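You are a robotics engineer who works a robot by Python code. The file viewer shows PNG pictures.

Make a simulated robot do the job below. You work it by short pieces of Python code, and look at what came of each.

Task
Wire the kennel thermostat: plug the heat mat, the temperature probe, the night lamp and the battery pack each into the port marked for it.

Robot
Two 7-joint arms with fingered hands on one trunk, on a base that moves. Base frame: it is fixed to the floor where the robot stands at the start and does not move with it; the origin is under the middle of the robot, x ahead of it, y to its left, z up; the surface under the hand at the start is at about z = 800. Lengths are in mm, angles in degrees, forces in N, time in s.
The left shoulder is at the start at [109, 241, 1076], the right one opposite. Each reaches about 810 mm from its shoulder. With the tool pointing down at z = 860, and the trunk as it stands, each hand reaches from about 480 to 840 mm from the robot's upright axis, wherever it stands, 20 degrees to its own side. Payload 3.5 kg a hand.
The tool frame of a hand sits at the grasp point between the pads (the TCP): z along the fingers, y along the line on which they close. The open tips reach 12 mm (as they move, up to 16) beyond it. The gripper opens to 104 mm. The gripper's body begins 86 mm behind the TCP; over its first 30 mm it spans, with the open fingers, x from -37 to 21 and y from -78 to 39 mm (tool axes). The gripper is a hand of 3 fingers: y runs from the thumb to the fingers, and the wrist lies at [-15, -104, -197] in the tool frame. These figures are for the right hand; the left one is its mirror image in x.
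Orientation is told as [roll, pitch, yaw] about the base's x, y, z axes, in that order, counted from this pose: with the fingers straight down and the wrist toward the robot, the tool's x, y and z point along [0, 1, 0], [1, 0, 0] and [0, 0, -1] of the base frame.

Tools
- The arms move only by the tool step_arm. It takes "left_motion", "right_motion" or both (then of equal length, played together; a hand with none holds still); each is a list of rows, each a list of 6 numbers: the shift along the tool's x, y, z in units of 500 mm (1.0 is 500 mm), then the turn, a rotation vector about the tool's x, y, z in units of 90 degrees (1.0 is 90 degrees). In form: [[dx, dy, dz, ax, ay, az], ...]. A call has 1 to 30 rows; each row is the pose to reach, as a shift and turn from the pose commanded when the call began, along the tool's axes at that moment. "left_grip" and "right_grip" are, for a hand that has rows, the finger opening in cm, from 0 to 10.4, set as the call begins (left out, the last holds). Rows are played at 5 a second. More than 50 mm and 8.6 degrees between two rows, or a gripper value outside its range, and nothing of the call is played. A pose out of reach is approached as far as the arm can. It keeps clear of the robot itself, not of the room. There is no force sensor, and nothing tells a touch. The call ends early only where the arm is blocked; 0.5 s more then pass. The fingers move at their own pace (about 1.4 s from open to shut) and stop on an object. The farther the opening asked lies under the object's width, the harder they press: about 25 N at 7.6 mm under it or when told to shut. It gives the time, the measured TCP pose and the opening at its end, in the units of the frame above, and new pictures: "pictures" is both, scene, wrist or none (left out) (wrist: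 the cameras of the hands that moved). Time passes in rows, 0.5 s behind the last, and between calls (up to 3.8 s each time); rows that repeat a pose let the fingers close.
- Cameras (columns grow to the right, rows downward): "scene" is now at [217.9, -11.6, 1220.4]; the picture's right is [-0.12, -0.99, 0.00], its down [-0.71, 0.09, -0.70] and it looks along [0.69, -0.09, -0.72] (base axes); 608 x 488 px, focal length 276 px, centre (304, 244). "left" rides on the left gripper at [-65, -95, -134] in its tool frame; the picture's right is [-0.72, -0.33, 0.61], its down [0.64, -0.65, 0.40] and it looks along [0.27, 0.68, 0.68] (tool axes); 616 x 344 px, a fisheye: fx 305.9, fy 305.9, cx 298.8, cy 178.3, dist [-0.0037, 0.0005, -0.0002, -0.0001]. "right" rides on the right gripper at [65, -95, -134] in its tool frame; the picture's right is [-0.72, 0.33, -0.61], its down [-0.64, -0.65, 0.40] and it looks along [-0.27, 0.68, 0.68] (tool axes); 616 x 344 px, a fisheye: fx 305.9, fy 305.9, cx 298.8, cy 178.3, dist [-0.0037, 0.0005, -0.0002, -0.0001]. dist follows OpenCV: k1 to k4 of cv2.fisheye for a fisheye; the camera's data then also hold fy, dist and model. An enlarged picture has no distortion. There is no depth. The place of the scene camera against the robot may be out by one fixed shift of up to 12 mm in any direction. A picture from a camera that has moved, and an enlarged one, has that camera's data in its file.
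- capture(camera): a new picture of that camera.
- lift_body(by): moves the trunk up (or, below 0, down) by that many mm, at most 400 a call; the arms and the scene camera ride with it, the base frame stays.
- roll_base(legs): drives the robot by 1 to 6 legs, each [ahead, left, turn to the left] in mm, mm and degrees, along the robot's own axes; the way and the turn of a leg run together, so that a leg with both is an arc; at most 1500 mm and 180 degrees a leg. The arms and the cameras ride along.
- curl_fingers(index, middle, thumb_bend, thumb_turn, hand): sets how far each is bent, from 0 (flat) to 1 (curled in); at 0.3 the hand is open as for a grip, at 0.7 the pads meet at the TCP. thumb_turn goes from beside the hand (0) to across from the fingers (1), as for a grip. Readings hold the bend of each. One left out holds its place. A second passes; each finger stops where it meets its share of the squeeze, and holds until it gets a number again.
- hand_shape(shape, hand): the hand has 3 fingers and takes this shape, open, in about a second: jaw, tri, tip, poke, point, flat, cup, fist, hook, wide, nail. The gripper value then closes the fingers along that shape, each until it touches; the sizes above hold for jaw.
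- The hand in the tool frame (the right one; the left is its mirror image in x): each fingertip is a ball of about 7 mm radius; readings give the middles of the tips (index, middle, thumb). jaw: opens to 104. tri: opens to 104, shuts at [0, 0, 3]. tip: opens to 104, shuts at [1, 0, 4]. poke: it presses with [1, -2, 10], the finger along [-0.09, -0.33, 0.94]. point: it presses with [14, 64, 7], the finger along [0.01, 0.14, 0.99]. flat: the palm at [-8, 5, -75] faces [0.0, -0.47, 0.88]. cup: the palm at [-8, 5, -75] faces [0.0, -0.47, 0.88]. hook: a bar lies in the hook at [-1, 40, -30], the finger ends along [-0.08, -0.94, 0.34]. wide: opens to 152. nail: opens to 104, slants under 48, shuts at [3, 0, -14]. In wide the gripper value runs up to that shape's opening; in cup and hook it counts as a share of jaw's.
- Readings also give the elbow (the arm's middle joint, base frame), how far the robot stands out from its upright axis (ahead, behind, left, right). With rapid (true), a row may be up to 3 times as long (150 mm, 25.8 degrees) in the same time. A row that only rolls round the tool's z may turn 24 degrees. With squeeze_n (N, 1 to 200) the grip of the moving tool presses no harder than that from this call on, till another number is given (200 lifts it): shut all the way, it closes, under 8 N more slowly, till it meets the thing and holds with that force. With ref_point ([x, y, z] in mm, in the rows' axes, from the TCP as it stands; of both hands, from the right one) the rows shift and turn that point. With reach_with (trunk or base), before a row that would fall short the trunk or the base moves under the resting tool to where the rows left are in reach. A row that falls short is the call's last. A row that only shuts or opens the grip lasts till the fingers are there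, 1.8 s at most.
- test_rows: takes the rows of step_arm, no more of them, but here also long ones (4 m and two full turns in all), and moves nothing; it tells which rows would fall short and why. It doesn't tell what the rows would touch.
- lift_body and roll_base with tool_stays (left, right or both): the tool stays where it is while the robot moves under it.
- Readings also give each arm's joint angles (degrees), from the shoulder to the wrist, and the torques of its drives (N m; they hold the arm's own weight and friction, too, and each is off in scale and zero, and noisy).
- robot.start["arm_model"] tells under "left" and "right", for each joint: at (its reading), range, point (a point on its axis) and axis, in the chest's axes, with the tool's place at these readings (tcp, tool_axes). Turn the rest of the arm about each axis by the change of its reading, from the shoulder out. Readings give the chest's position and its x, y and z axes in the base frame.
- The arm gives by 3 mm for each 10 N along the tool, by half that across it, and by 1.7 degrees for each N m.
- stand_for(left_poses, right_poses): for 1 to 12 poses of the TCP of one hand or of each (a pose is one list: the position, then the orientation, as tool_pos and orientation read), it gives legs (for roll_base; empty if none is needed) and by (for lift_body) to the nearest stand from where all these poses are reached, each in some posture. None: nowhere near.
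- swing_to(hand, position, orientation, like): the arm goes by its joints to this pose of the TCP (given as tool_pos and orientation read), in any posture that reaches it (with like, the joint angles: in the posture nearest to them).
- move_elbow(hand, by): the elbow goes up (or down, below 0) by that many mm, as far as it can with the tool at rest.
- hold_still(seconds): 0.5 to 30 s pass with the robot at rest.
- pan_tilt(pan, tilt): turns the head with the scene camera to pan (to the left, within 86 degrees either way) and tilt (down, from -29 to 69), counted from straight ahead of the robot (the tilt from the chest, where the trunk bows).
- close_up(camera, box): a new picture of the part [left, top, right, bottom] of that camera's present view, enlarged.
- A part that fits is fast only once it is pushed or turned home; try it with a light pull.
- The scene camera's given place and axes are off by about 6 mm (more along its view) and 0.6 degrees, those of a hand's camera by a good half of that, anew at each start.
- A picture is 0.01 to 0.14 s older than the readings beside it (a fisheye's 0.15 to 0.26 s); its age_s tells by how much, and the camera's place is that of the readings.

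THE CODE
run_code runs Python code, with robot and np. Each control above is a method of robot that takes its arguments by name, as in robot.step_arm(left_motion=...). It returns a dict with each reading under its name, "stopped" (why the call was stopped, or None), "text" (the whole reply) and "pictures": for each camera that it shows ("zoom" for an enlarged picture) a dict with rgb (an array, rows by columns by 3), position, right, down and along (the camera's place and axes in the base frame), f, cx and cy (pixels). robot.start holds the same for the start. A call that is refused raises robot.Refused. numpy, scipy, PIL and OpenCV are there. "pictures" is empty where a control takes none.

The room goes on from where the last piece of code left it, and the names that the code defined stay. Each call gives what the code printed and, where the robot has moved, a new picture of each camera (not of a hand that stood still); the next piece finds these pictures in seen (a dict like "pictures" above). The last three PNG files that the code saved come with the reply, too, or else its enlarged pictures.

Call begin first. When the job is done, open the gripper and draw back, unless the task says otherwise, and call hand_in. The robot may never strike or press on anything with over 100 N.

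Request:
begin()

```text
The code runs in /workdir/runs/start0.
time_s: 0.0
left_tool_pos: [464.0, 200.0, 1141.8]
left_orientation: [0.1, 0.0, -0.1]
left_grip_width: 103.6
left_shape: jaw
left_bend: [0.3, 0.3, 0.3, 0.97]
left_fingertips: [[-5.6, 58.0, 3.2], [11.2, 58.7, 4.1], [0.4, -58.8, 2.6]]
left_joint angles: [123.3, 43.9, -55.2, 114.0, 86.4, -115.2, 65.3]
left_joint torques: [10.94, -2.14, 4.2, -1.55, -0.45, 0.37, -0.07]
left_elbow: [325.8, 434.2, 1166.6]
right_tool_pos: [418.1, -218.5, 1081.1]
right_orientation: [-0.1, 0.0, 0.0]
right_grip_width: 103.3
right_shape: jaw
right_bend: [0.3, 0.3, 0.3, 0.97]
right_fingertips: [[5.8, 57.4, 3.2], [-10.8, 60.0, 4.1], [-0.4, -58.6, 1.5]]
right_joint angles: [112.6, 52.4, -47.7, 132.1, 89.2, -115.2, 73.1]
right_joint torques: [7.0, -0.31, 4.98, -2.5, -0.54, 0.11, -0.11]
right_elbow: [305.1, -464.1, 1122.8]
trunk travel left (down, up): [-175.0, 579.0]
robot x, y, heading: [3.7, -0.1, 0.1]
stands out: [540.0, 240.0, 506.0, 539.0]
chest position: [89.7, -0.4, 1081.2]
chest axes: [[0.9685, 0.0, -0.2489], [0.0, 1.0, 0.0], [0.2489, 0.0, 0.9685]]
head pan, tilt: [-7.1, 45.8]
at 0 s; pictures: scene, right, left
```

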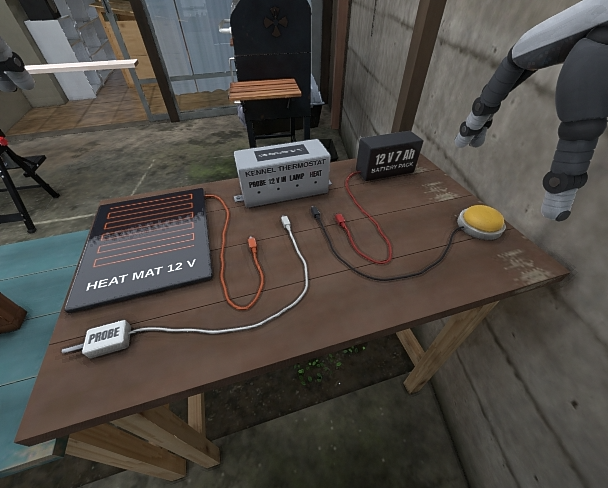

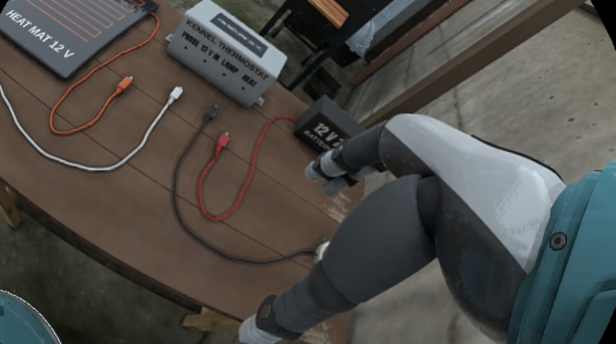

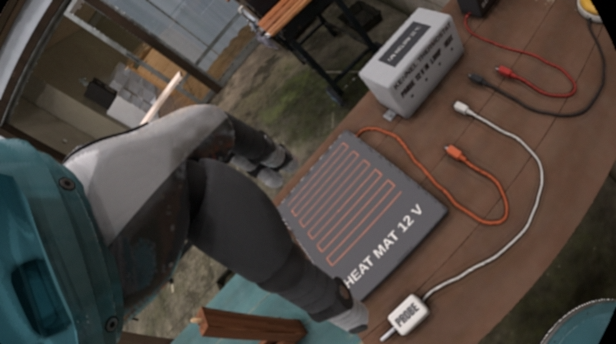

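```python
import pickle
from PIL import Image
print(robot.start.keys())
print(robot.start['arm_model'])
for k,v in robot.start['pictures'].items():
    print(k,{a:b for a,b in v.items() if a!='rgb'})
r=robot.close_up(camera='scene',box=[225,130,345,226])
Image.fromarray(r['pictures']['zoom']['rgb']).save('a.png')
print(r['text'])
r=robot.close_up(camera='scene',box=[235,185,365,289])
Image.fromarray(r['pictures']['zoom']['rgb']).save('b.png')
```

```text
dict_keys(['stopped', 'text', 'time_s', 'left_tool_pos', 'left_orientation', 'left_grip_width', 'left_shape', 'left_bend', 'left_fingertips', 'left_joint angles', 'left_joint torques', 'left_elbow', 'right_tool_pos', 'right_orientation', 'right_grip_width', 'right_shape', 'right_bend', 'right_fingertips', 'right_joint angles', 'right_joint torques', 'right_elbow', 'trunk travel left (down, up)', 'robot x, y, heading', 'stands out', 'chest position', 'chest axes', 'head pan, tilt', 'pictures', 'arm_model'])
{'left': {'at': [123.26, 43.91, -55.17, 113.96, 86.4, -115.17, 65.26], 'range': [[-66.0, 170.0], [-23.0, 147.0], [-147.0, 147.0], [2.0, 144.0], [-164.0, 164.0], [-115.0, 115.0], [-172.0, 172.0]], 'point': [[20.0, 173.5, 0.0], [20.0, 240.5, 0.0], [74.5, 303.3, 35.8], [206.4, 432.7, 141.9], [215.6, 370.7, 211.5], [197.4, 215.1, 317.7], [240.4, 215.1, 283.4]], 'axis': [[0.0, -1.0, 0.0], [-0.5484, 0.0, 0.8362], [-0.6025, -0.6935, -0.3951], [0.7814, -0.4115, -0.4692], [0.096, 0.8221, -0.5612], [-0.5663, -0.4186, -0.71], [-0.7817, -0.0003, 0.6237]], 'slides': [False, False, False, False, False, False, False], 'tcp': [347.6, 200.1, 152.7], 'tool_axes': [[-0.0003, 1.0, 0.0001], [0.9685, 0.0003, 0.2489], [0.2489, 0.0001, -0.9685]]}, 'right': {'at': [112.57, 52.36, -47.69, 132.12, 89.22, -115.16, 73.11], 'range': [[-66.0, 170.0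], [-23.0, 147.0], [-147.0, 147.0], [2.0, 144.0], [-164.0, 164.0], [-115.0, 115.0], [-172.0, 172.0]], 'point': [[20.0, -173.5, 0.0], [20.0, -240.5, 0.0], [71.0, -312.2, 21.2], [198.2, -466.4, 95.0], [200.6, -397.4, 158.2], [168.7, -233.4, 247.3], [211.7, -233.4, 213.0]], 'axis': [[0.0, -1.0, 0.0], [0.3838, 0.0, -0.9234], [0.5639, -0.7919, 0.2344], [-0.7761, -0.411, 0.4783], [-0.1687, 0.8661, 0.4706], [0.597, -0.2901, 0.7479], [0.7816, 0.0002, -0.6238]], 'slides': [False, False, False, False, False, False, False], 'tcp': [318.9, -218.3, 82.3], 'tool_axes': [[-0.0004, 1.0, -0.0002], [0.9686, 0.0005, 0.2488], [0.2488, -0.0001, -0.9686]]}}
scene {'position': array([ 217.9,  -11.6, 1220.4]), 'right': array([-0.1241, -0.9923,  0.    ]), 'down': array([-0.7108,  0.0889, -0.6977]), 'along': array([ 0.6923, -0.0866, -0.7164]), 'f': 275.8, 'cx': 304.0, 'cy': 244.0, 'age_s': 0.036}
right {'position': array([ 323.4, -153.7, 1215.1]), 'right': array([ 0.3268, -0.719 ,  0.6134]), 'down': array([-0.653 , -0.6409, -0.4035]), 'along': array([ 0.6832, -0.2687, -0.6789]), 'f': 305.9, 'cx': 298.8, 'cy': 178.3, 'fy': 305.9, 'dist': array([-0.0037,  0.0005, -0.0002, -0.0001]), 'model': 'fisheye', 'age_s': 0.212}
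left {'position': array([ 371.2,  136.2, 1276.5]), 'right': array([-0.326 , -0.7196, -0.6131]), 'down': array([-0.6531,  0.6403, -0.4043]), 'along': array([ 0.6836,  0.2686, -0.6786]), 'f': 305.9, 'cx': 298.8, 'cy': 178.3, 'fy': 305.9, 'dist': array([-0.0037,  0.0005, -0.0002, -0.0001]), 'model': 'fisheye', 'age_s': 0.243}
5.07 times; it has an f, cx and cy of its own
at 0 s; pictures: a.png, b.png
```

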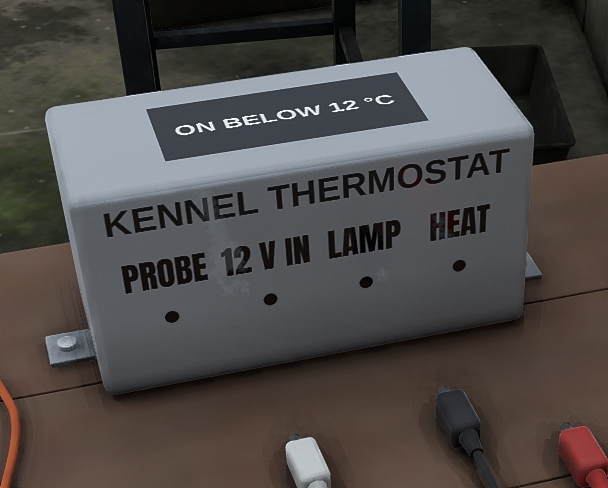

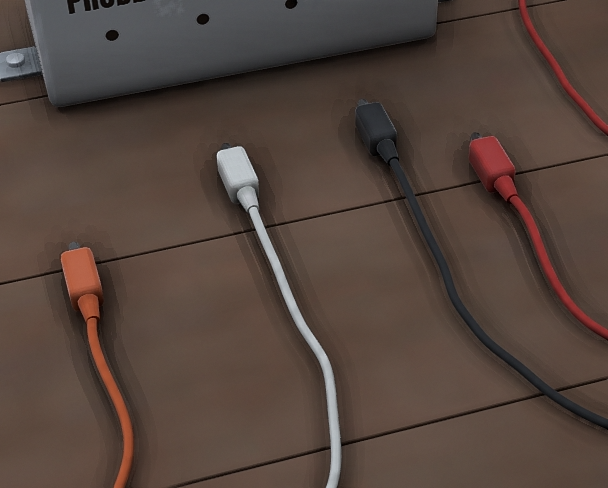

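```python
import cv2
from scipy.spatial.transform import Rotation as Rot
np.set_printoptions(precision=2,suppress=True,linewidth=150)
def ray(c,u,v):
    x=(u-c['cx'])/c['f']; y=(v-c['cy'])/c.get('fy',c['f'])
    if c.get('model')=='fisheye':
        td=np.hypot(x,y); th=td; k=c['dist']
        for _ in range(10):
            th=td/(1+k[0]*th**2+k[1]*th**4+k[2]*th**6+k[3]*th**8)
        s=np.sin(th)/max(td,1e-9); d=np.array([x*s,y*s,np.cos(th)])
    else: d=np.array([x,y,1.])
    d=d[0]*np.array(c['right'])+d[1]*np.array(c['down'])+d[2]*np.array(c['along'])
    return np.array(c['position'],float),d/np.linalg.norm(d)
def proj(c,P):
    q=np.array(P,float)-c['position']; x,y,z=q@c['right'],q@c['down'],q@c['along']
    if c.get('model')=='fisheye':
        rr=np.hypot(x,y); th=np.arctan2(rr,z); k=c['dist']
        td=th*(1+k[0]*th**2+k[1]*th**4+k[2]*th**6+k[3]*th**8)
        return np.array([c['cx']+c['f']*td*x/rr,c['cy']+c['fy']*td*y/rr])
    return np.array([c['cx']+c['f']*x/z,c['cy']+c['f']*y/z])
def onz(c,u,v,z):
    o,d=ray(c,u,v); return o+d*(z-o[2])/d[2]
def tri(obs):
    A=np.zeros((3,3));b=np.zeros(3);rs=[]
    for c,u,v in obs:
        o,d=ray(c,u,v);M=np.eye(3)-np.outer(d,d);A+=M;b+=M@o;rs.append((o,M))
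    P=np.linalg.solve(A,b)
    return P,np.array([np.linalg.norm(M@(P-o)) for o,M in rs])
def zoom(cam,box,name=None):
    r=robot.close_up(camera=cam,box=[int(round(x)) for x in box]); p=r['pictures']['zoom']
    if name: Image.fromarray(p['rgb']).save(name)
    return p
S0=robot.start['pictures']
za=zoom('scene',[225,130,345,226]); zb=zoom('scene',[235,185,365,289])
zr=zoom('right',[100,20,290,160],'a.png')
zl=zoom('left',[350,10,540,180],'b.png')
for z in (zr,zl): print({a:b for a,b in z.items() if a!='rgb'}, z['rgb'].shape)
for n,(u,v) in dict(orange=(82,272),white=(238,170),black=(375,122),red=(492,160)).items(): print(n,onz(zb,u,v,808))
print(onz(za,107,393,800),onz(za,522,318,800))
```

```text
{'position': array([ 323.4, -153.7, 1215.1]), 'right': array([ 0.33, -0.72,  0.61]), 'down': array([-0.65, -0.64, -0.4 ]), 'along': array([ 0.68, -0.27, -0.68]), 'f': 740.9, 'cx': 637.0, 'cy': 583.7, 'age_s': 0.212} (616, 616, 3)
{'position': array([ 371.2,  136.2, 1276.5]), 'right': array([-0.33, -0.72, -0.61]), 'down': array([-0.65,  0.64, -0.4 ]), 'along': array([ 0.68,  0.27, -0.68]), 'f': 607.7, 'cx': -102.8, 'cy': 556.3, 'age_s': 0.243} (616, 616, 3)
orange [632.72  45.17 808.  ]
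white [693.27 -29.62 808.  ]
black [ 721.43 -101.22  808.  ]
red [ 685.26 -153.58  808.  ]
[765.58  62.48 800.  ] [ 801.49 -147.54  800.  ]
at 0 s; pictures: a.png, b.png
```

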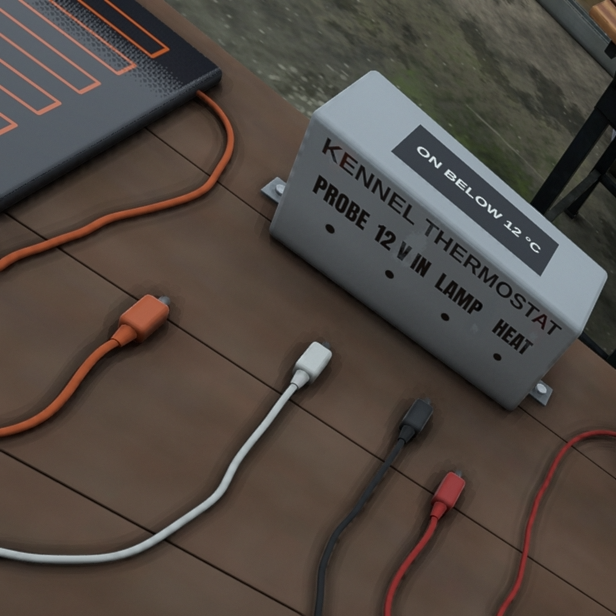

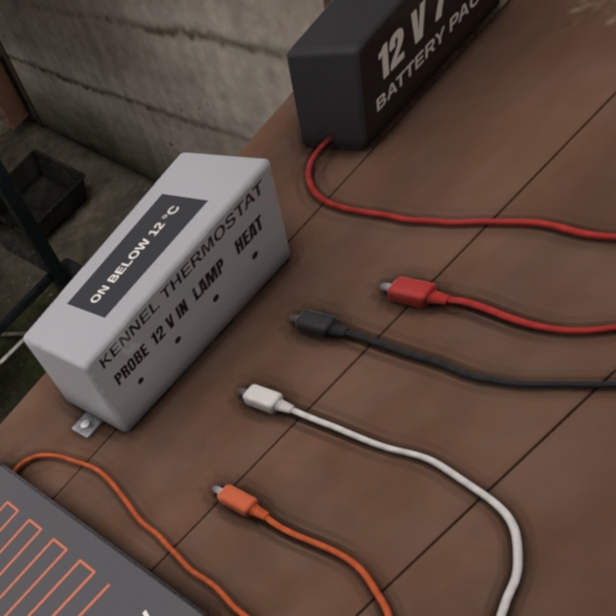

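```python
pts={'PROBE':[(za,172,317),(zr,330,229),(zl,141,380)],
'12V':[(za,270.5,299),(zr,389.5,274),(zl,178,340)],
'LAMP':[(za,366,282),(zr,445,317),(zl,216,298)],
'HEAT':[(za,459,266),(zr,497.5,357),(zl,255,255)],
'boxBL':[(za,108,393),(zr,272,238),(zl,127,431)],
'boxBR':[(za,523,318),(zr,511,410),(zl,290,257)],
'screwL':[(za,67,342),(zr,281,187),(zl,86,424)],
'orange':[(zb,82,270),(zr,146,315),(zl,236,499)],
'white':[(zb,238,168),(zr,315,358),(zl,262,397)],
'black':[(zb,376,120),(zr,418,414),(zl,316,322)],
'red':[(zb,492,158),(zr,451,488),(zl,412,291)],
'orange_tip':[(zb,73,244),(zr,168,299),(zl,214,489)],
'white_tip':[(zb,225,144),(zr,328,343),(zl,238,391)],
'black_tip':[(zb,361,100),(zr,428,396),(zl,290,319)],
'red_tip':[(zb,475,134),(zr,461,471),(zl,382,287)],
'orange_boot':[(zb,92,316),(zr,113,343),(zl,269,516)],
'white_boot':[(zb,252,208),(zr,294,387),(zl,294,410)],
'black_boot':[(zb,393,161),(zr,402,441),(zl,348,332)],
'red_boot':[(zb,513,198),(zr,435,518),(zl,449,301)],
}
for k,v in pts.items(): print(k,*tri(v))
for n,(u,v) in dict(FL=(16,442),FR=(571,271),BR=(422,153),BL=(100,200),matBL=(66,310),matBR=(212,276),matTR=(204,190),probe=(106,340),lamp=(482,222),bat1=(363,181),bat2=(417,170)).items(): print(n,onz(S0['scene'],u,v,800))
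```

```text
PROBE [778.72  24.46 829.48] [3.64 4.71 3.13]
12V [787.55 -22.02 828.9 ] [3.35 4.53 2.07]
LAMP [796.52 -68.9  828.12] [3.43 4.85 1.81]
HEAT [ 805.88 -116.08  827.09] [3.42 4.79 1.49]
boxBL [778.79  58.9  786.48] [5.72 6.31 4.15]
boxBR [ 815.15 -151.08  786.26] [3.19 3.68 1.08]
screwL [812.05  80.62 797.18] [3.26 3.77 3.46]
orange [641.84  44.08 798.03] [2.78 4.89 3.64]
white [703.98 -31.23 797.81] [1.99 3.84 2.25]
black [ 728.78 -103.57  798.89] [3.38 4.6  1.33]
red [ 695.99 -156.49  796.06] [2.95 3.52 1.26]
orange_tip [664.44  48.48 793.87] [3.06 4.2  3.4 ]
white_tip [727.81 -26.45 793.28] [2.57 4.42 2.22]
black_tip [752.79 -98.92 794.46] [2.73 3.51 1.01]
red_tip [ 719.83 -153.51  791.79] [3.38 4.05 1.23]
orange_boot [612.02  38.92 798.57] [3.24 5.71 4.58]
white_boot [676.25 -36.66 794.78] [3.08 5.08 2.82]
black_boot [ 703.56 -109.02  793.39] [2.56 4.79 2.34]
red_boot [ 670.72 -162.05  790.95] [3.08 4.71 1.99]
FL [325.51 338.39 800.  ]
FR [ 487.15 -567.99  800.  ]
BR [ 973.39 -478.94  800.  ]
BL [841.45 428.32 800.  ]
matBL [517.39 364.83 800.  ]
matBR [561.26 122.7  800.  ]
matTR [853.41 173.86 800.  ]
probe [451.92 276.22 800.  ]
lamp [ 643.49 -478.68  800.  ]
bat1 [ 842.9  -252.49  800.  ]
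bat2 [ 878.98 -422.32  800.  ]
at 0 s; pictures: none, as the robot has not moved
```

```python
R0=np.array([[0,1,0],[1,0,0],[0,0,-1.]]).T
def RofO(o): return Rot.from_euler('xyz',o,degrees=True).as_matrix()@R0
def OofR(R): return Rot.from_matrix(R@R0.T).as_euler('xyz',degrees=True)
for t in (0,15,30):
    rp=[[640,44,798,-t,0,101],[790,-118,828,-t,0,101],[762,22,828,-t,0,101],[696,-156,798,-t,0,101]]
    r=robot.stand_for(right_poses=rp); print('R',t,r['text'])
    lp=[[640,44,798,t,0,-79],[790,-118,828,t,0,-79],[762,22,828,t,0,-79],[696,-156,798,t,0,-79]]
    r=robot.stand_for(left_poses=lp); print('L',t,r['text'])
r=robot.pan_tilt(pan=0,tilt=69); print(r['text'])
```

```text
R 0 legs: [[225.0, -75.0, 0.0], [0.0, 0.0, 15.0]]
by: 0.0
L 0 legs: [[225.0, -150.0, 0.0]]
by: 0.0
R 15 legs: [[150.0, 0.0, 0.0], [0.0, 0.0, 15.0]]
by: 0.0
L 15 legs: [[225.0, -75.0, 0.0]]
by: 0.0
R 30 legs: [[150.0, 0.0, 0.0]]
by: 0.0
L 30 legs: [[150.0, -150.0, 0.0]]
by: 0.0
time_s: 1.3
left_tool_pos: [464.0, 200.0, 1141.8]
left_orientation: [0.1, 0.0, -0.1]
left_grip_width: 103.6
left_shape: jaw
left_bend: [0.3, 0.3, 0.3, 0.97]
left_fingertips: [[-5.6, 58.0, 3.2], [11.2, 58.7, 4.1], [0.4, -58.8, 2.6]]
left_joint angles: [123.3, 43.9, -55.2, 114.0, 86.4, -115.2, 65.3]
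left_joint torques: [11.01, -2.24, 4.44, -1.62, -0.49, 0.34, -0.04]
left_elbow: [325.8, 434.2, 1166.6]
right_tool_pos: [418.1, -218.5, 1081.1]
right_orientation: [-0.1, 0.0, 0.0]
right_grip_width: 103.3
right_shape: jaw
right_bend: [0.3, 0.3, 0.3, 0.97]
right_fingertips: [[5.8, 57.4, 3.2], [-10.8, 60.0, 4.1], [-0.4, -58.6, 1.5]]
right_joint angles: [112.6, 52.4, -47.7, 132.1, 89.2, -115.2, 73.1]
right_joint torques: [7.02, -0.34, 5.03, -2.46, -0.53, 0.1, -0.1]
right_elbow: [305.1, -464.1, 1122.8]
trunk travel left (down, up): [-175.0, 579.0]
robot x, y, heading: [3.7, -0.1, 0.1]
stands out: [540.0, 240.0, 506.0, 539.0]
chest position: [89.7, -0.4, 1081.2]
chest axes: [[0.9685, 0.0, -0.2489], [0.0, 1.0, 0.0], [0.2489, 0.0, 0.9685]]
head pan, tilt: [0.0, 68.8]
at 1 s; pictures: scene
```

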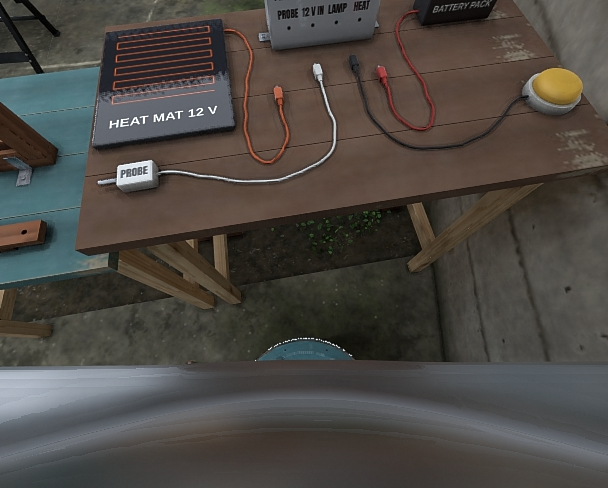

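```python
c=seen['scene']; print({a:b for a,b in c.items() if a!='rgb'})
for n,(u,v) in dict(wall1=(443,355),wall2=(437,280),wall3=(432,215),legR=(412,271),legL1=(238,303),legL2=(212,308),base=(305,338)).items(): print(n,onz(c,u,v,0))
for n,(u,v) in dict(FL=(77,249),F=(340,208),FR=(607,167)).items(): print(n,onz(c,u,v,788))
print(onz(c,305,338,200),onz(c,305,338,300))
for n,(u,v) in dict(orange=(279,96),white=(318,72),black=(354,62),red=(382,74)).items(): print(n,onz(c,u,v,797))
Image.fromarray(zoom('scene',[180,0,460,225])['rgb']).save('a.png')
```

```text
{'position': array([ 187.7,    0. , 1188.6]), 'right': array([-0., -1.,  0.]), 'down': array([-0.93,  0.  , -0.36]), 'along': array([ 0.36,  0.  , -0.93]), 'f': 275.8, 'cx': 304.0, 'cy': 244.0, 'age_s': 0.038}
wall1 [ 171.83 -555.71    0.  ]
wall2 [ 477.92 -585.03    0.  ]
wall3 [ 797.54 -616.61    0.  ]
legR [ 518.84 -480.85    0.  ]
legL1 [377.81 281.69   0.  ]
legL2 [356.83 390.13   0.  ]
base [236.28  -4.04   0.  ]
FL [334.51 351.08 788.  ]
F [406.09 -59.06 788.  ]
FR [ 486.9  -529.11  788.  ]
[228.1   -3.36 200.  ] [224.02  -3.02 300.  ]
orange [644.27  48.01 797.  ]
white [709.45 -28.13 797.  ]
black [ 738.35 -102.28  797.  ]
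red [ 703.79 -156.    797.  ]
at 1 s; pictures: a.png
```

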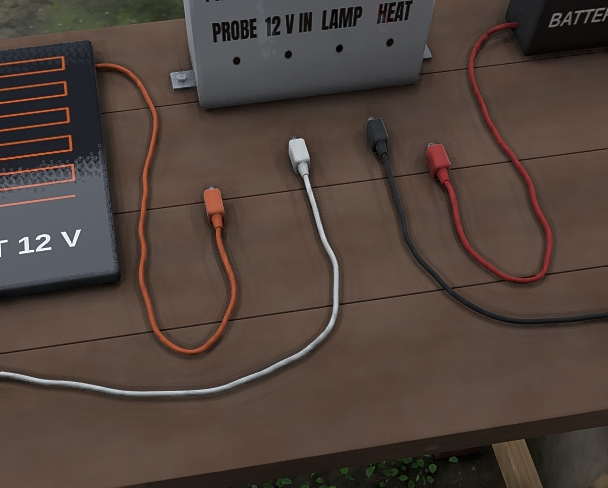

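```python
r=robot.pan_tilt(pan=60,tilt=35); cL=r['pictures']['scene']; Image.fromarray(cL['rgb']).save('a.png')
r=robot.pan_tilt(pan=-55,tilt=35); cR=r['pictures']['scene']; Image.fromarray(cR['rgb']).save('b.png')
r=robot.pan_tilt(pan=0,tilt=45)
```

```text
at 7 s; pictures: scene, a.png, b.png
```

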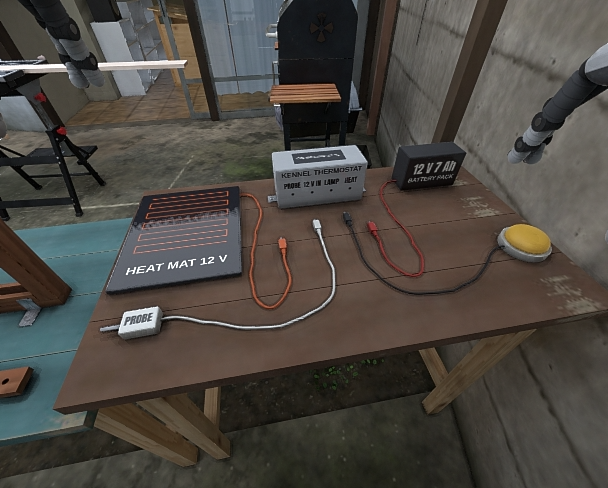

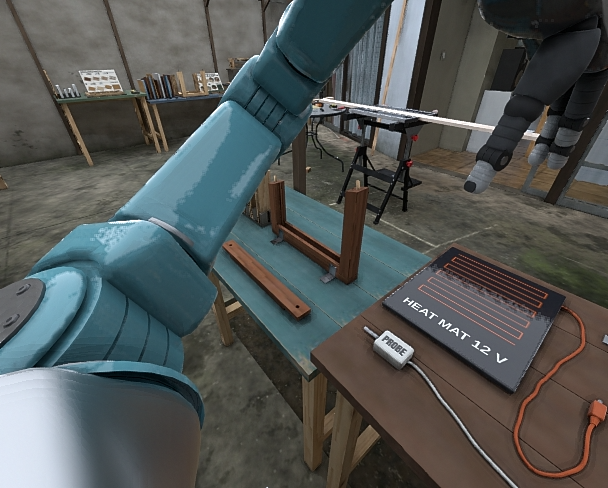

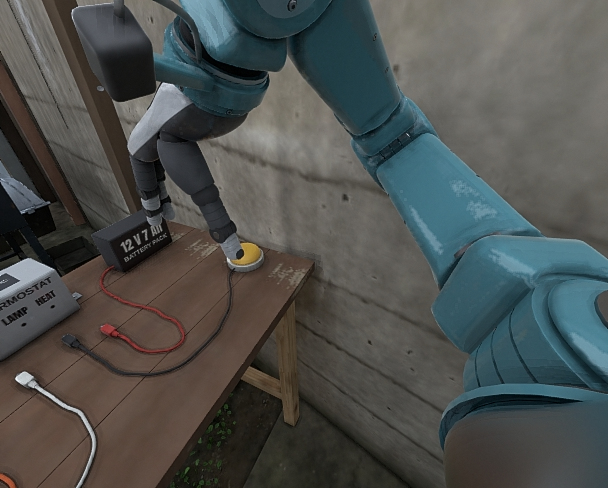

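```python
c=seen['scene']
P,e=tri([(cL,357,279),(c,70,294)]); print(P,e)
o,d=ray(cL,362,178); t=np.linalg.norm((P-o)[:2])/np.linalg.norm(d[:2]); print(o+t*d)
r=robot.roll_base(legs=[[0,50,0],[140,0,0],[0,0,10]]); print(r['text'])
```

```text
[531.   451.15 784.45] [7.26 7.26]
[ 519.06  462.45 1043.82]
time_s: 9.9
left_tool_pos: [563.2, 326.0, 1142.2]
left_orientation: [-0.1, -0.1, 9.9]
left_grip_width: 103.6
left_shape: jaw
left_bend: [0.3, 0.3, 0.3, 0.97]
left_fingertips: [[-5.6, 58.0, 3.2], [11.2, 58.7, 4.1], [0.4, -58.8, 2.6]]
left_joint angles: [123.3, 43.9, -55.2, 114.0, 86.4, -115.2, 65.3]
left_joint torques: [11.14, -2.32, 4.22, -1.66, -0.47, 0.37, -0.03]
left_elbow: [384.6, 529.6, 1165.8]
right_tool_pos: [588.5, -93.2, 1081.5]
right_orientation: [0.0, -0.1, 9.7]
right_grip_width: 103.3
right_shape: jaw
right_bend: [0.3, 0.3, 0.3, 0.97]
right_fingertips: [[5.8, 57.4, 3.2], [-10.8, 60.0, 4.1], [-0.4, -58.6, 1.5]]
right_joint angles: [112.6, 52.4, -47.7, 132.1, 89.2, -115.2, 73.1]
right_joint torques: [6.67, 0.09, 5.08, -2.45, -0.52, 0.09, -0.1]
right_elbow: [515.4, -356.2, 1125.5]
trunk travel left (down, up): [-175.0, 579.0]
robot x, y, heading: [138.1, 47.7, 9.9]
stands out: [540.0, 240.0, 506.0, 539.0]
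chest position: [227.4, 64.1, 1080.3]
chest axes: [[0.9544, 0.1647, -0.249], [-0.1701, 0.9854, 0.0002], [0.2454, 0.0422, 0.9685]]
head pan, tilt: [-0.1, 45.0]
at 10 s; pictures: scene, right, left
```

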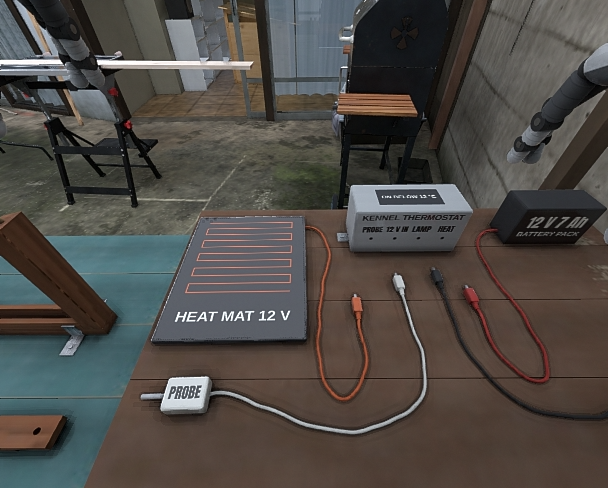

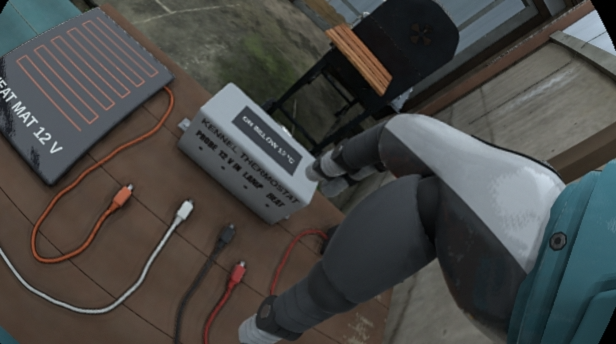

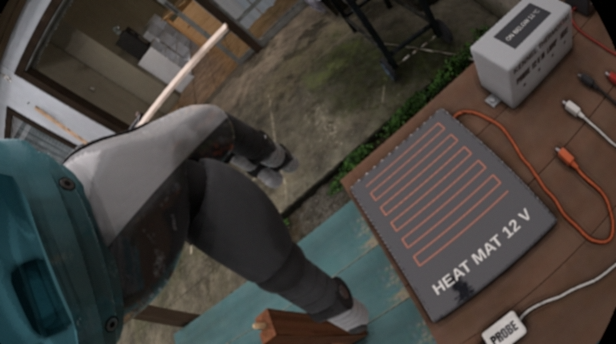

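```python
ST={'r':r}
def upd(r):
    if 'right_tool_pos' in r: ST['r']=r
    return r
def pose(h):
    r=ST['r']; return np.array(r[h+'_tool_pos'],float),RofO(r[h+'_orientation'])
def mkrows(h,P,R,step=30,astep=7,hold=0,start=None):
    p0,Rr=start if start else pose(h)
    d=Rr.T@(np.array(P,float)-p0); rv=Rot.from_matrix(Rr.T@R).as_rotvec(degrees=True)
    n=int(max(1,np.ceil(np.linalg.norm(d)/step),np.ceil(np.linalg.norm(rv)/astep)))
    rows=[list(np.r_[d*i/n/500,rv*i/n/90]) for i in range(1,n+1)]
    return [[float(x) for x in q] for q in rows+[rows[-1]]*hold]
def brief(h=None):
    r=ST['r']
    for hh in ([h] if h else ['left','right']):
        print(hh,r[hh+'_tool_pos'],r[hh+'_orientation'],'w',r[hh+'_grip_width'],'elb',r[hh+'_elbow'],'q',r[hh+'_joint angles'],'stop',r['stopped'])
def move(h,P,O=None,grip=None,step=30,astep=7,hold=0,pictures='none',quiet=False,**kw):
    R=pose(h)[1] if O is None else (RofO(O) if np.shape(O)==(3,) else O)
    rows=mkrows(h,P,R,step,astep,hold)
    assert len(rows)<=30,len(rows)
    a={h+'_motion':rows}
    if grip is not None: a[h+'_grip']=grip/10
    if pictures!='none': a['pictures']=pictures
    r=upd(robot.step_arm(**a,**kw))
    if not quiet: brief(h)
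    if r['stopped']: print('STOPPED',r['text'][-600:])
    return r
def test(h,P,O):
    R=RofO(O) if np.shape(O)==(3,) else O
    r=robot.test_rows(**{h+'_motion':mkrows(h,P,R)}); print(r['text']); return r
test('right',[640,-30,920],[-10,0,101])
test('right',[640,44,800],[-10,0,101])
test('right',[785,-120,828],[-15,0,101])
test('right',[760,22,828],[-15,0,101])
```

```text
every row is in reach
right fingertips at the last pose, as now bent (base frame): [[624.0, 25.0, 916.0], [640.0, 29.0, 918.0], [652.0, -89.0, 918.0]]
every row is in reach
right fingertips at the last pose, as now bent (base frame): [[623.0, 99.0, 796.0], [640.0, 103.0, 798.0], [652.0, -15.0, 798.0]]
every row is in reach
right fingertips at the last pose, as now bent (base frame): [[769.0, -65.0, 823.0], [785.0, -60.0, 826.0], [797.0, -178.0, 826.0]]
every row is in reach
right fingertips at the last pose, as now bent (base frame): [[744.0, 77.0, 823.0], [760.0, 82.0, 826.0], [772.0, -36.0, 826.0]]
at 10 s; pictures: scene
```

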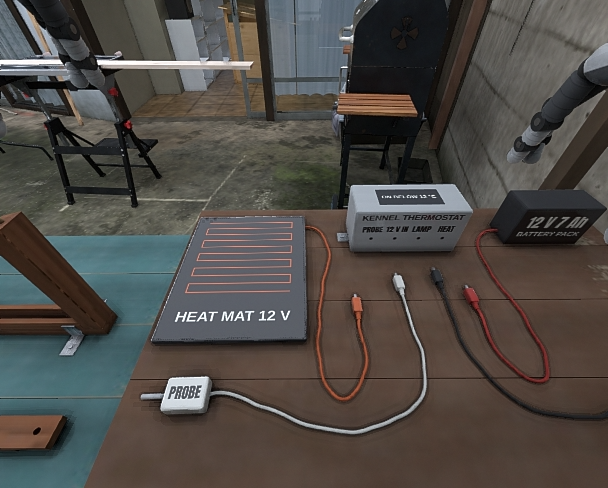

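```python
move('right',[610,-60,1020],[-3,0,40])
if ST['r']['right_elbow'][1]>-440: move('right',[630,-30,970],[-6,0,70])
if ST['r']['right_elbow'][1]>-440: move('right',[650,-10,930],[-10,0,101],grip=40)
r=upd(robot.pan_tilt(pan=-20,tilt=45)); print(r['text'])
```

```text
right [609.4, -59.0, 1020.2] [-2.8, 0.1, 40.4] w 103.3 elb [505.4, -376.5, 1088.5] q [103.9, 58.2, -55.0, 132.5, 86.0, -90.4, 41.7] stop None
right [631.0, -31.5, 969.0] [-6.1, -0.1, 69.8] w 103.3 elb [510.3, -377.3, 1054.4] q [93.6, 56.9, -57.5, 125.5, 88.6, -76.3, 5.9] stop None
right [649.9, -10.2, 931.3] [-10.1, 0.0, 101.2] w 40.8 elb [527.4, -345.9, 1027.7] q [87.1, 50.3, -57.6, 112.6, 99.1, -75.3, -35.5] stop None
time_s: 15.4
left_tool_pos: [562.9, 326.3, 1142.2]
left_orientation: [-0.1, -0.1, 9.9]
left_grip_width: 103.6
left_shape: jaw
left_bend: [0.3, 0.3, 0.3, 0.97]
left_fingertips: [[-5.6, 58.0, 3.2], [11.2, 58.7, 4.1], [0.4, -58.8, 2.6]]
left_joint angles: [123.3, 43.9, -55.2, 114.0, 86.4, -115.2, 65.3]
left_joint torques: [10.88, -2.06, 4.29, -1.51, -0.44, 0.37, -0.03]
left_elbow: [384.6, 529.6, 1165.8]
right_tool_pos: [649.8, -10.1, 931.4]
right_orientation: [-10.0, 0.1, 101.0]
right_grip_width: 40.2
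right_shape: jaw
right_bend: [0.55, 0.55, 0.54, 1.0]
right_fingertips: [[6.7, 27.5, 4.3], [-10.9, 27.4, 3.4], [-0.4, -28.5, 2.3]]
right_joint angles: [87.1, 50.3, -57.7, 112.7, 99.0, -75.3, -35.2]
right_joint torques: [9.37, 1.97, 6.97, 0.25, 0.24, 0.41, -0.1]
right_elbow: [527.4, -345.9, 1027.7]
trunk travel left (down, up): [-175.0, 579.0]
robot x, y, heading: [138.1, 47.7, 9.9]
stands out: [540.0, 240.0, 506.0, 532.0]
chest position: [227.1, 64.0, 1081.9]
chest axes: [[0.9544, 0.165, -0.249], [-0.1703, 0.9854, 0.0], [0.2453, 0.0424, 0.9685]]
head pan, tilt: [-20.1, 45.0]
at 15 s; pictures: scene, right
```

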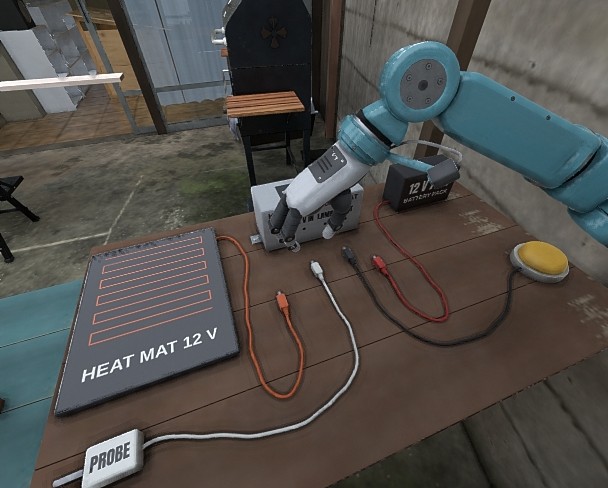

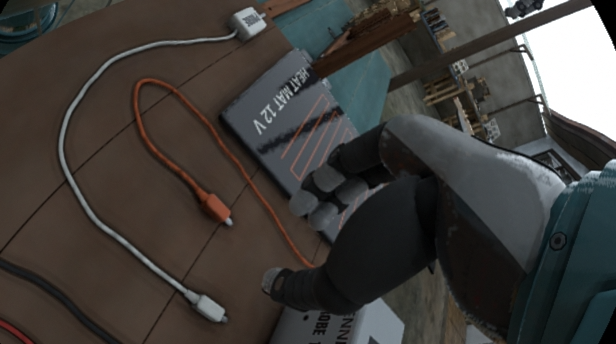

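```python
from PIL import ImageDraw
def cap(cam):
    r=robot.capture(camera=cam); return r['pictures'][cam]
def zat(cam,P,half,name=None,c=None):
    c=c or cap(cam); u,v=proj(c,P); H,W=c['rgb'].shape[:2]
    u=min(max(u,half),W-half); v=min(max(v,half),H-half)
    return zoom(cam,[u-half,v-half,u+half,v+half],name)
def mark(c,Ps,name=None,col='lime',rad=3):
    im=Image.fromarray(c['rgb']); d=ImageDraw.Draw(im)
    for P in Ps:
        u,v=proj(c,P); d.line([u-rad,v,u+rad,v],fill=col); d.line([u,v-rad,u,v+rad],fill=col)
    if name: im.save(name)
    return im
def T(h,q):
    p,R=pose(h); return p+R@np.array(q,float)
r=move('right',[650,-10,930],[-10,0,101],grip=20,hold=4)
print(r['right_fingertips'])
tips=[T('right',q) for q in r['right_fingertips']]
ax=[T('right',[x,0,4]) for x in (-30,-20,0,20)]
z=zat('right',T('right',[0,0,0]),80); mark(z,tips+ax,'a.png')
z=zat('scene',T('right',[0,0,-40]),55); mark(z,tips,'b.png')
z=zat('left',T('right',[0,0,-40]),80); mark(z,tips,'c.png')
```

```text
right [650.4, -10.7, 929.4] [-10.0, 0.1, 101.0] w 18.6 elb [527.7, -348.4, 1026.1] q [86.9, 50.4, -57.7, 112.6, 98.9, -75.2, -35.4] stop None
[[6.3, 12.7, 2.8], [-10.4, 15.2, 3.1], [1.4, -13.9, 2.1]]
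at 17 s; pictures: scene, right, a.png, b.png, c.png
```

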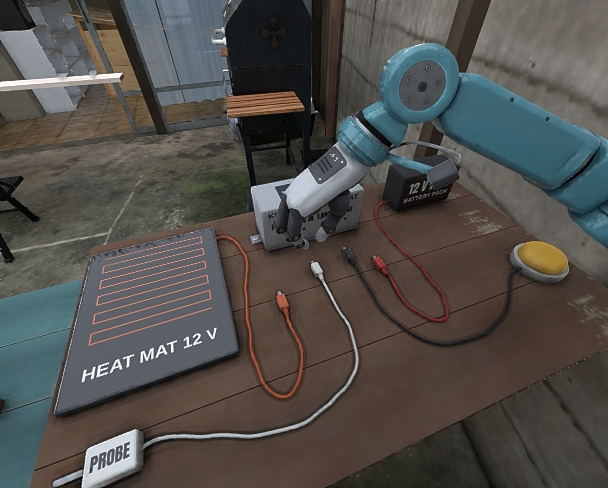

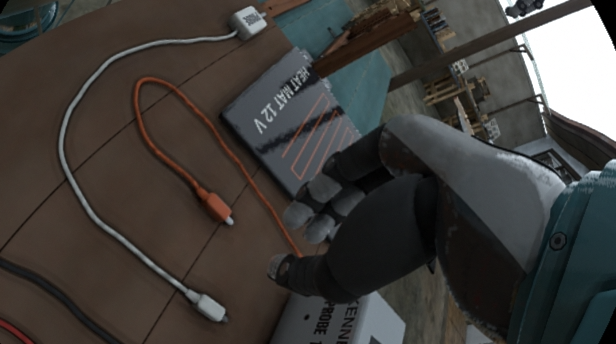

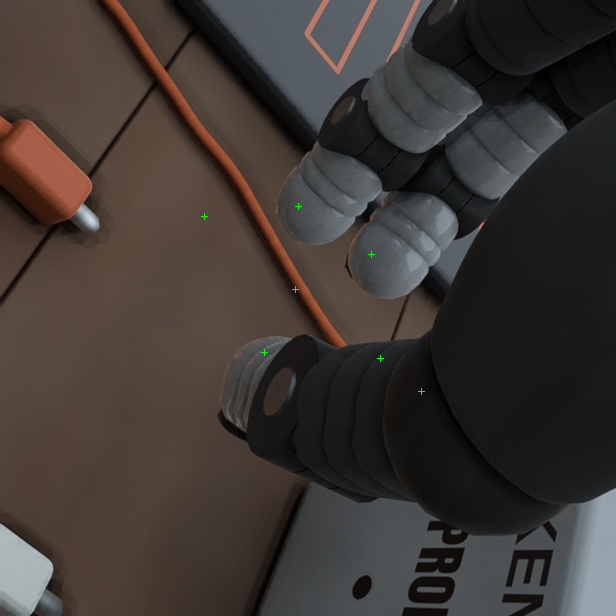

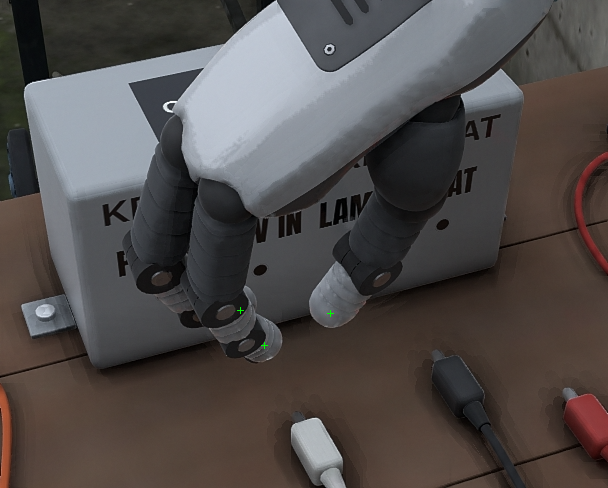

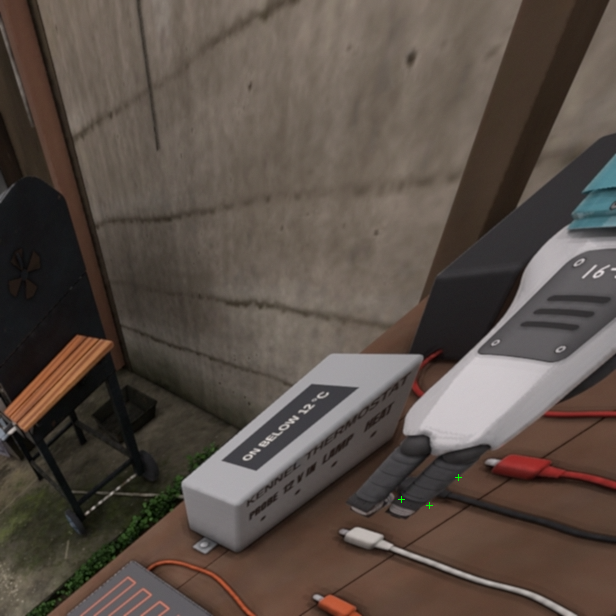

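```python
HOLES=np.array([[778.7,24.5,829.0],[787.7,-22.3,828.6],[796.7,-69.1,828.2],[805.7,-116,827.8]])
def find_holes(z,H=None,tol=9):
    H=HOLES if H is None else H
    g=cv2.GaussianBlur(cv2.cvtColor(z['rgb'],cv2.COLOR_RGB2GRAY).astype(np.float32),(0,0),0.8)
    out=[]
    for P in H:
        uv=proj(z,P); dist=np.linalg.norm(P-z['position']); s=z['f']/((P-z['position'])@z['along'])
        if not(0<uv[0]<g.shape[1] and 0<uv[1]<g.shape[0]): out.append(None); continue
        R_=int(s*(tol+7)); x0,y0=max(0,int(uv[0])-R_),max(0,int(uv[1])-R_)
        w=g[y0:int(uv[1])+R_,x0:int(uv[0])+R_]
        bg=np.median(w); th=(bg+np.percentile(w,1))/2
        n,lab,st,ce=cv2.connectedComponentsWithStats((w<th).astype(np.uint8))
        best=None
        for i in range(1,n):
            x,y,ww,hh,a=st[i]
            if x==0 or y==0 or x+ww>=w.shape[1] or y+hh>=w.shape[0]: continue
            ys,xs=np.nonzero(lab==i)
            if a<10: continue
            ev=np.sqrt(np.maximum(np.linalg.eigvalsh(np.cov(xs,ys)),1e-6))*2
            fill=a/(np.pi*ev[0]*ev[1]); dia=2*ev[1]/s
            if fill<0.95 or not(4.5<dia<11): continue
            cc=ce[i]+[x0,y0]; dd=np.linalg.norm(cc-uv)/s
            if dd<tol and (best is None or dd<best[0]): best=(dd,cc,dia)
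        out.append(None if best is None else (best[1][0],best[1][1],best[2]))
    return out
def zholes(cam,c=None,pad=18,extra=()):
    c=c or cap(cam); uv=np.array([proj(c,P) for P in list(HOLES)+list(extra)]); H,W=c['rgb'].shape[:2]
    lo=np.maximum(uv.min(0)-pad,0); hi=np.minimum(uv.max(0)+pad,[W,H])
    return zoom(cam,[lo[0],lo[1],hi[0],hi[1]])
def camat(h,P,O):
    c=dict(S0[h]); p0=np.array(robot.start[h+'_tool_pos']); R_=RofO(robot.start[h+'_orientation']); R=RofO(O) if np.shape(O)==(3,) else O
    c['position']=np.array(P)+R@R_.T@(S0[h]['position']-p0)
    for k in ('right','down','along'): c[k]=R@R_.T@S0[h][k]
    return c
def hide(h):
    pass
views=[([690,-110,900],[-10,0,85]),([670,-130,880],[-10,0,60]),([660,-170,900],[0,0,35]),([650,-180,940],[0,-15,15]),([680,-120,960],[-20,10,50]),([700,-120,880],[-20,0,95])]
for P,O in views:
    c=camat('right',P,O); print(P,O,np.array([proj(c,h) for h in HOLES]).round().tolist())
```

```text
[690, -110, 900] [-10, 0, 85] [[331.0, 192.0], [326.0, 230.0], [320.0, 273.0], [314.0, 320.0]]
[670, -130, 880] [-10, 0, 60] [[325.0, 123.0], [333.0, 162.0], [341.0, 206.0], [348.0, 251.0]]
[660, -170, 900] [0, 0, 35] [[260.0, 65.0], [280.0, 98.0], [302.0, 132.0], [325.0, 169.0]]
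[650, -180, 940] [0, -15, 15] [[157.0, 93.0], [184.0, 119.0], [212.0, 147.0], [240.0, 174.0]]
[680, -120, 960] [-20, 10, 50] [[273.0, 102.0], [275.0, 142.0], [278.0, 183.0], [280.0, 224.0]]
[700, -120, 880] [-20, 0, 95] [[335.0, 196.0], [325.0, 232.0], [313.0, 273.0], [299.0, 319.0]]
at 17 s; pictures: none, as the robot has not moved
```

```python
views=[([720,-100,950],[-10,0,88]),([720,-110,935],[-20,0,65]),([690,-130,920],[-10,0,45]),([690,-170,920],[0,-10,20]),([640,-160,950],[-10,-20,25]),([690,-90,980],[-20,0,55])]
for P,O in views:
    c=camat('right',P,O); print(P,O,np.array([proj(c,h) for h in HOLES]).round().tolist())
OBS=[]
def meta(z): return {a:b for a,b in z.items() if a!='rgb'}
ims=[]
for P,O in views:
    r=move('right',P,O,hold=2)
    if r['stopped']: break
    z=zholes('right'); hs=find_holes(z); print(hs)
    OBS.append(dict(cam='right',z=z,hs=hs,pose=pose('right')))
    ims.append(np.array(mark(z,HOLES).resize((400,400))))
Image.fromarray(np.vstack([np.hstack(ims[:3]),np.hstack(ims[3:6])])).save('a.png')
```

```text
[720, -100, 950] [-10, 0, 88] [[283.0, 199.0], [273.0, 235.0], [263.0, 276.0], [252.0, 320.0]]
[720, -110, 935] [-20, 0, 65] [[257.0, 135.0], [255.0, 177.0], [254.0, 222.0], [253.0, 269.0]]
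[690, -130, 920] [-10, 0, 45] [[260.0, 102.0], [273.0, 141.0], [286.0, 183.0], [300.0, 226.0]]
[690, -170, 920] [0, -10, 20] [[168.0, 84.0], [195.0, 114.0], [225.0, 146.0], [255.0, 179.0]]
[640, -160, 950] [-10, -20, 25] [[173.0, 107.0], [194.0, 138.0], [216.0, 170.0], [239.0, 201.0]]
[690, -90, 980] [-20, 0, 55] [[233.0, 152.0], [236.0, 192.0], [240.0, 233.0], [244.0, 273.0]]
right [719.6, -99.5, 948.3] [-9.8, -0.3, 87.8] w 20.8 elb [502.2, -383.3, 1040.9] q [88.5, 58.2, -55.1, 100.4, 101.7, -77.5, -41.2] stop None
[(np.float64(376.81935483870967), np.float64(43.02580645161291), np.float64(6.667578046658283)), (np.float64(341.745), np.float64(168.28), np.float64(6.82297455463344)), (np.float64(299.8037735849057), np.float64(318.01132075471696), np.float64(7.068702249998852)), (np.float64(248.95277777777778), np.float64(499.5444444444444), np.float64(7.656516254618361))]
right [720.7, -110.9, 936.4] [-20.3, 0.2, 65.3] w 20.8 elb [479.0, -403.0, 1041.1] q [86.0, 65.0, -57.4, 119.2, 75.8, -68.7, -9.7] stop None
[(np.float64(326.9469387755102), np.float64(48.64489795918367), np.float64(6.748741175847348)), (np.float64(319.0785714285714), np.float64(195.76785714285714), np.float64(6.838537512377012)), (np.float64(310.546875), np.float64(356.878125), np.float64(6.941253867163024)), (np.float64(301.20375335120644), np.float64(533.9517426273459), np.float64(7.289564234961785))]
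right [691.3, -128.8, 920.7] [-10.0, 0.1, 44.7] w 20.8 elb [455.9, -416.4, 1047.3] q [84.2, 69.4, -58.1, 125.0, 71.5, -72.1, 16.2] stop None
[(np.float64(225.78501628664495), np.float64(65.81758957654723), np.float64(7.065930506203623)), (np.float64(275.246875), np.float64(221.515625), np.float64(6.970149056604689)), (np.float64(326.0527950310559), np.float64(380.9347826086956), np.float64(6.832648465332158)), None]
right [690.3, -168.6, 920.0] [0.2, -10.0, 20.1] w 20.8 elb [394.4, -450.8, 1066.4] q [76.2, 83.4, -56.0, 132.6, 60.7, -60.2, 44.9] stop None
[(np.float64(98.13127413127413), np.float64(94.17374517374517), np.float64(7.64128708616262)), (np.float64(242.5), np.float64(248.55263157894737), np.float64(7.341741986445498)), (np.float64(381.89848812095033), np.float64(397.62850971922245), np.float64(7.075778905628636)), (np.float64(516.5914221218961), np.float64(541.6230248306998), np.float64(6.9963451874429445))]
right [659.7, -164.4, 936.1] [-5.6, -15.8, 22.8] w 20.8 elb [369.5, -458.9, 1076.7] q [75.3, 88.8, -55.3, 143.9, 51.2, -60.3, 51.6] stop None
[(np.float64(135.27685950413223), np.float64(88.54958677685951), np.float64(7.413638070177805)), (np.float64(259.2127192982456), np.float64(241.41666666666666), np.float64(7.153501434612261)), (np.float64(378.63317757009344), np.float64(388.5070093457944), np.float64(7.002369290812725)), (np.float64(493.692118226601), np.float64(530.3571428571429), np.float64(6.870522303064414))]
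right [692.2, -90.9, 981.6] [-20.0, 0.0, 54.9] w 20.8 elb [498.7, -386.6, 1059.4] q [93.7, 60.3, -56.3, 125.6, 72.1, -82.0, 10.0] stop None
[(np.float64(296.2320675105485), np.float64(65.24472573839662), np.float64(6.745998334580475)), (np.float64(305.52569169960475), np.float64(214.5177865612648), np.float64(6.813785439544519)), (np.float64(315.1296296296296), np.float64(370.0444444444444), np.float64(6.971760322290881)), (np.float64(325.31944444444446), np.float64(532.6631944444445), np.float64(7.060545537314648))]
at 25 s; pictures: scene, right, a.png
```

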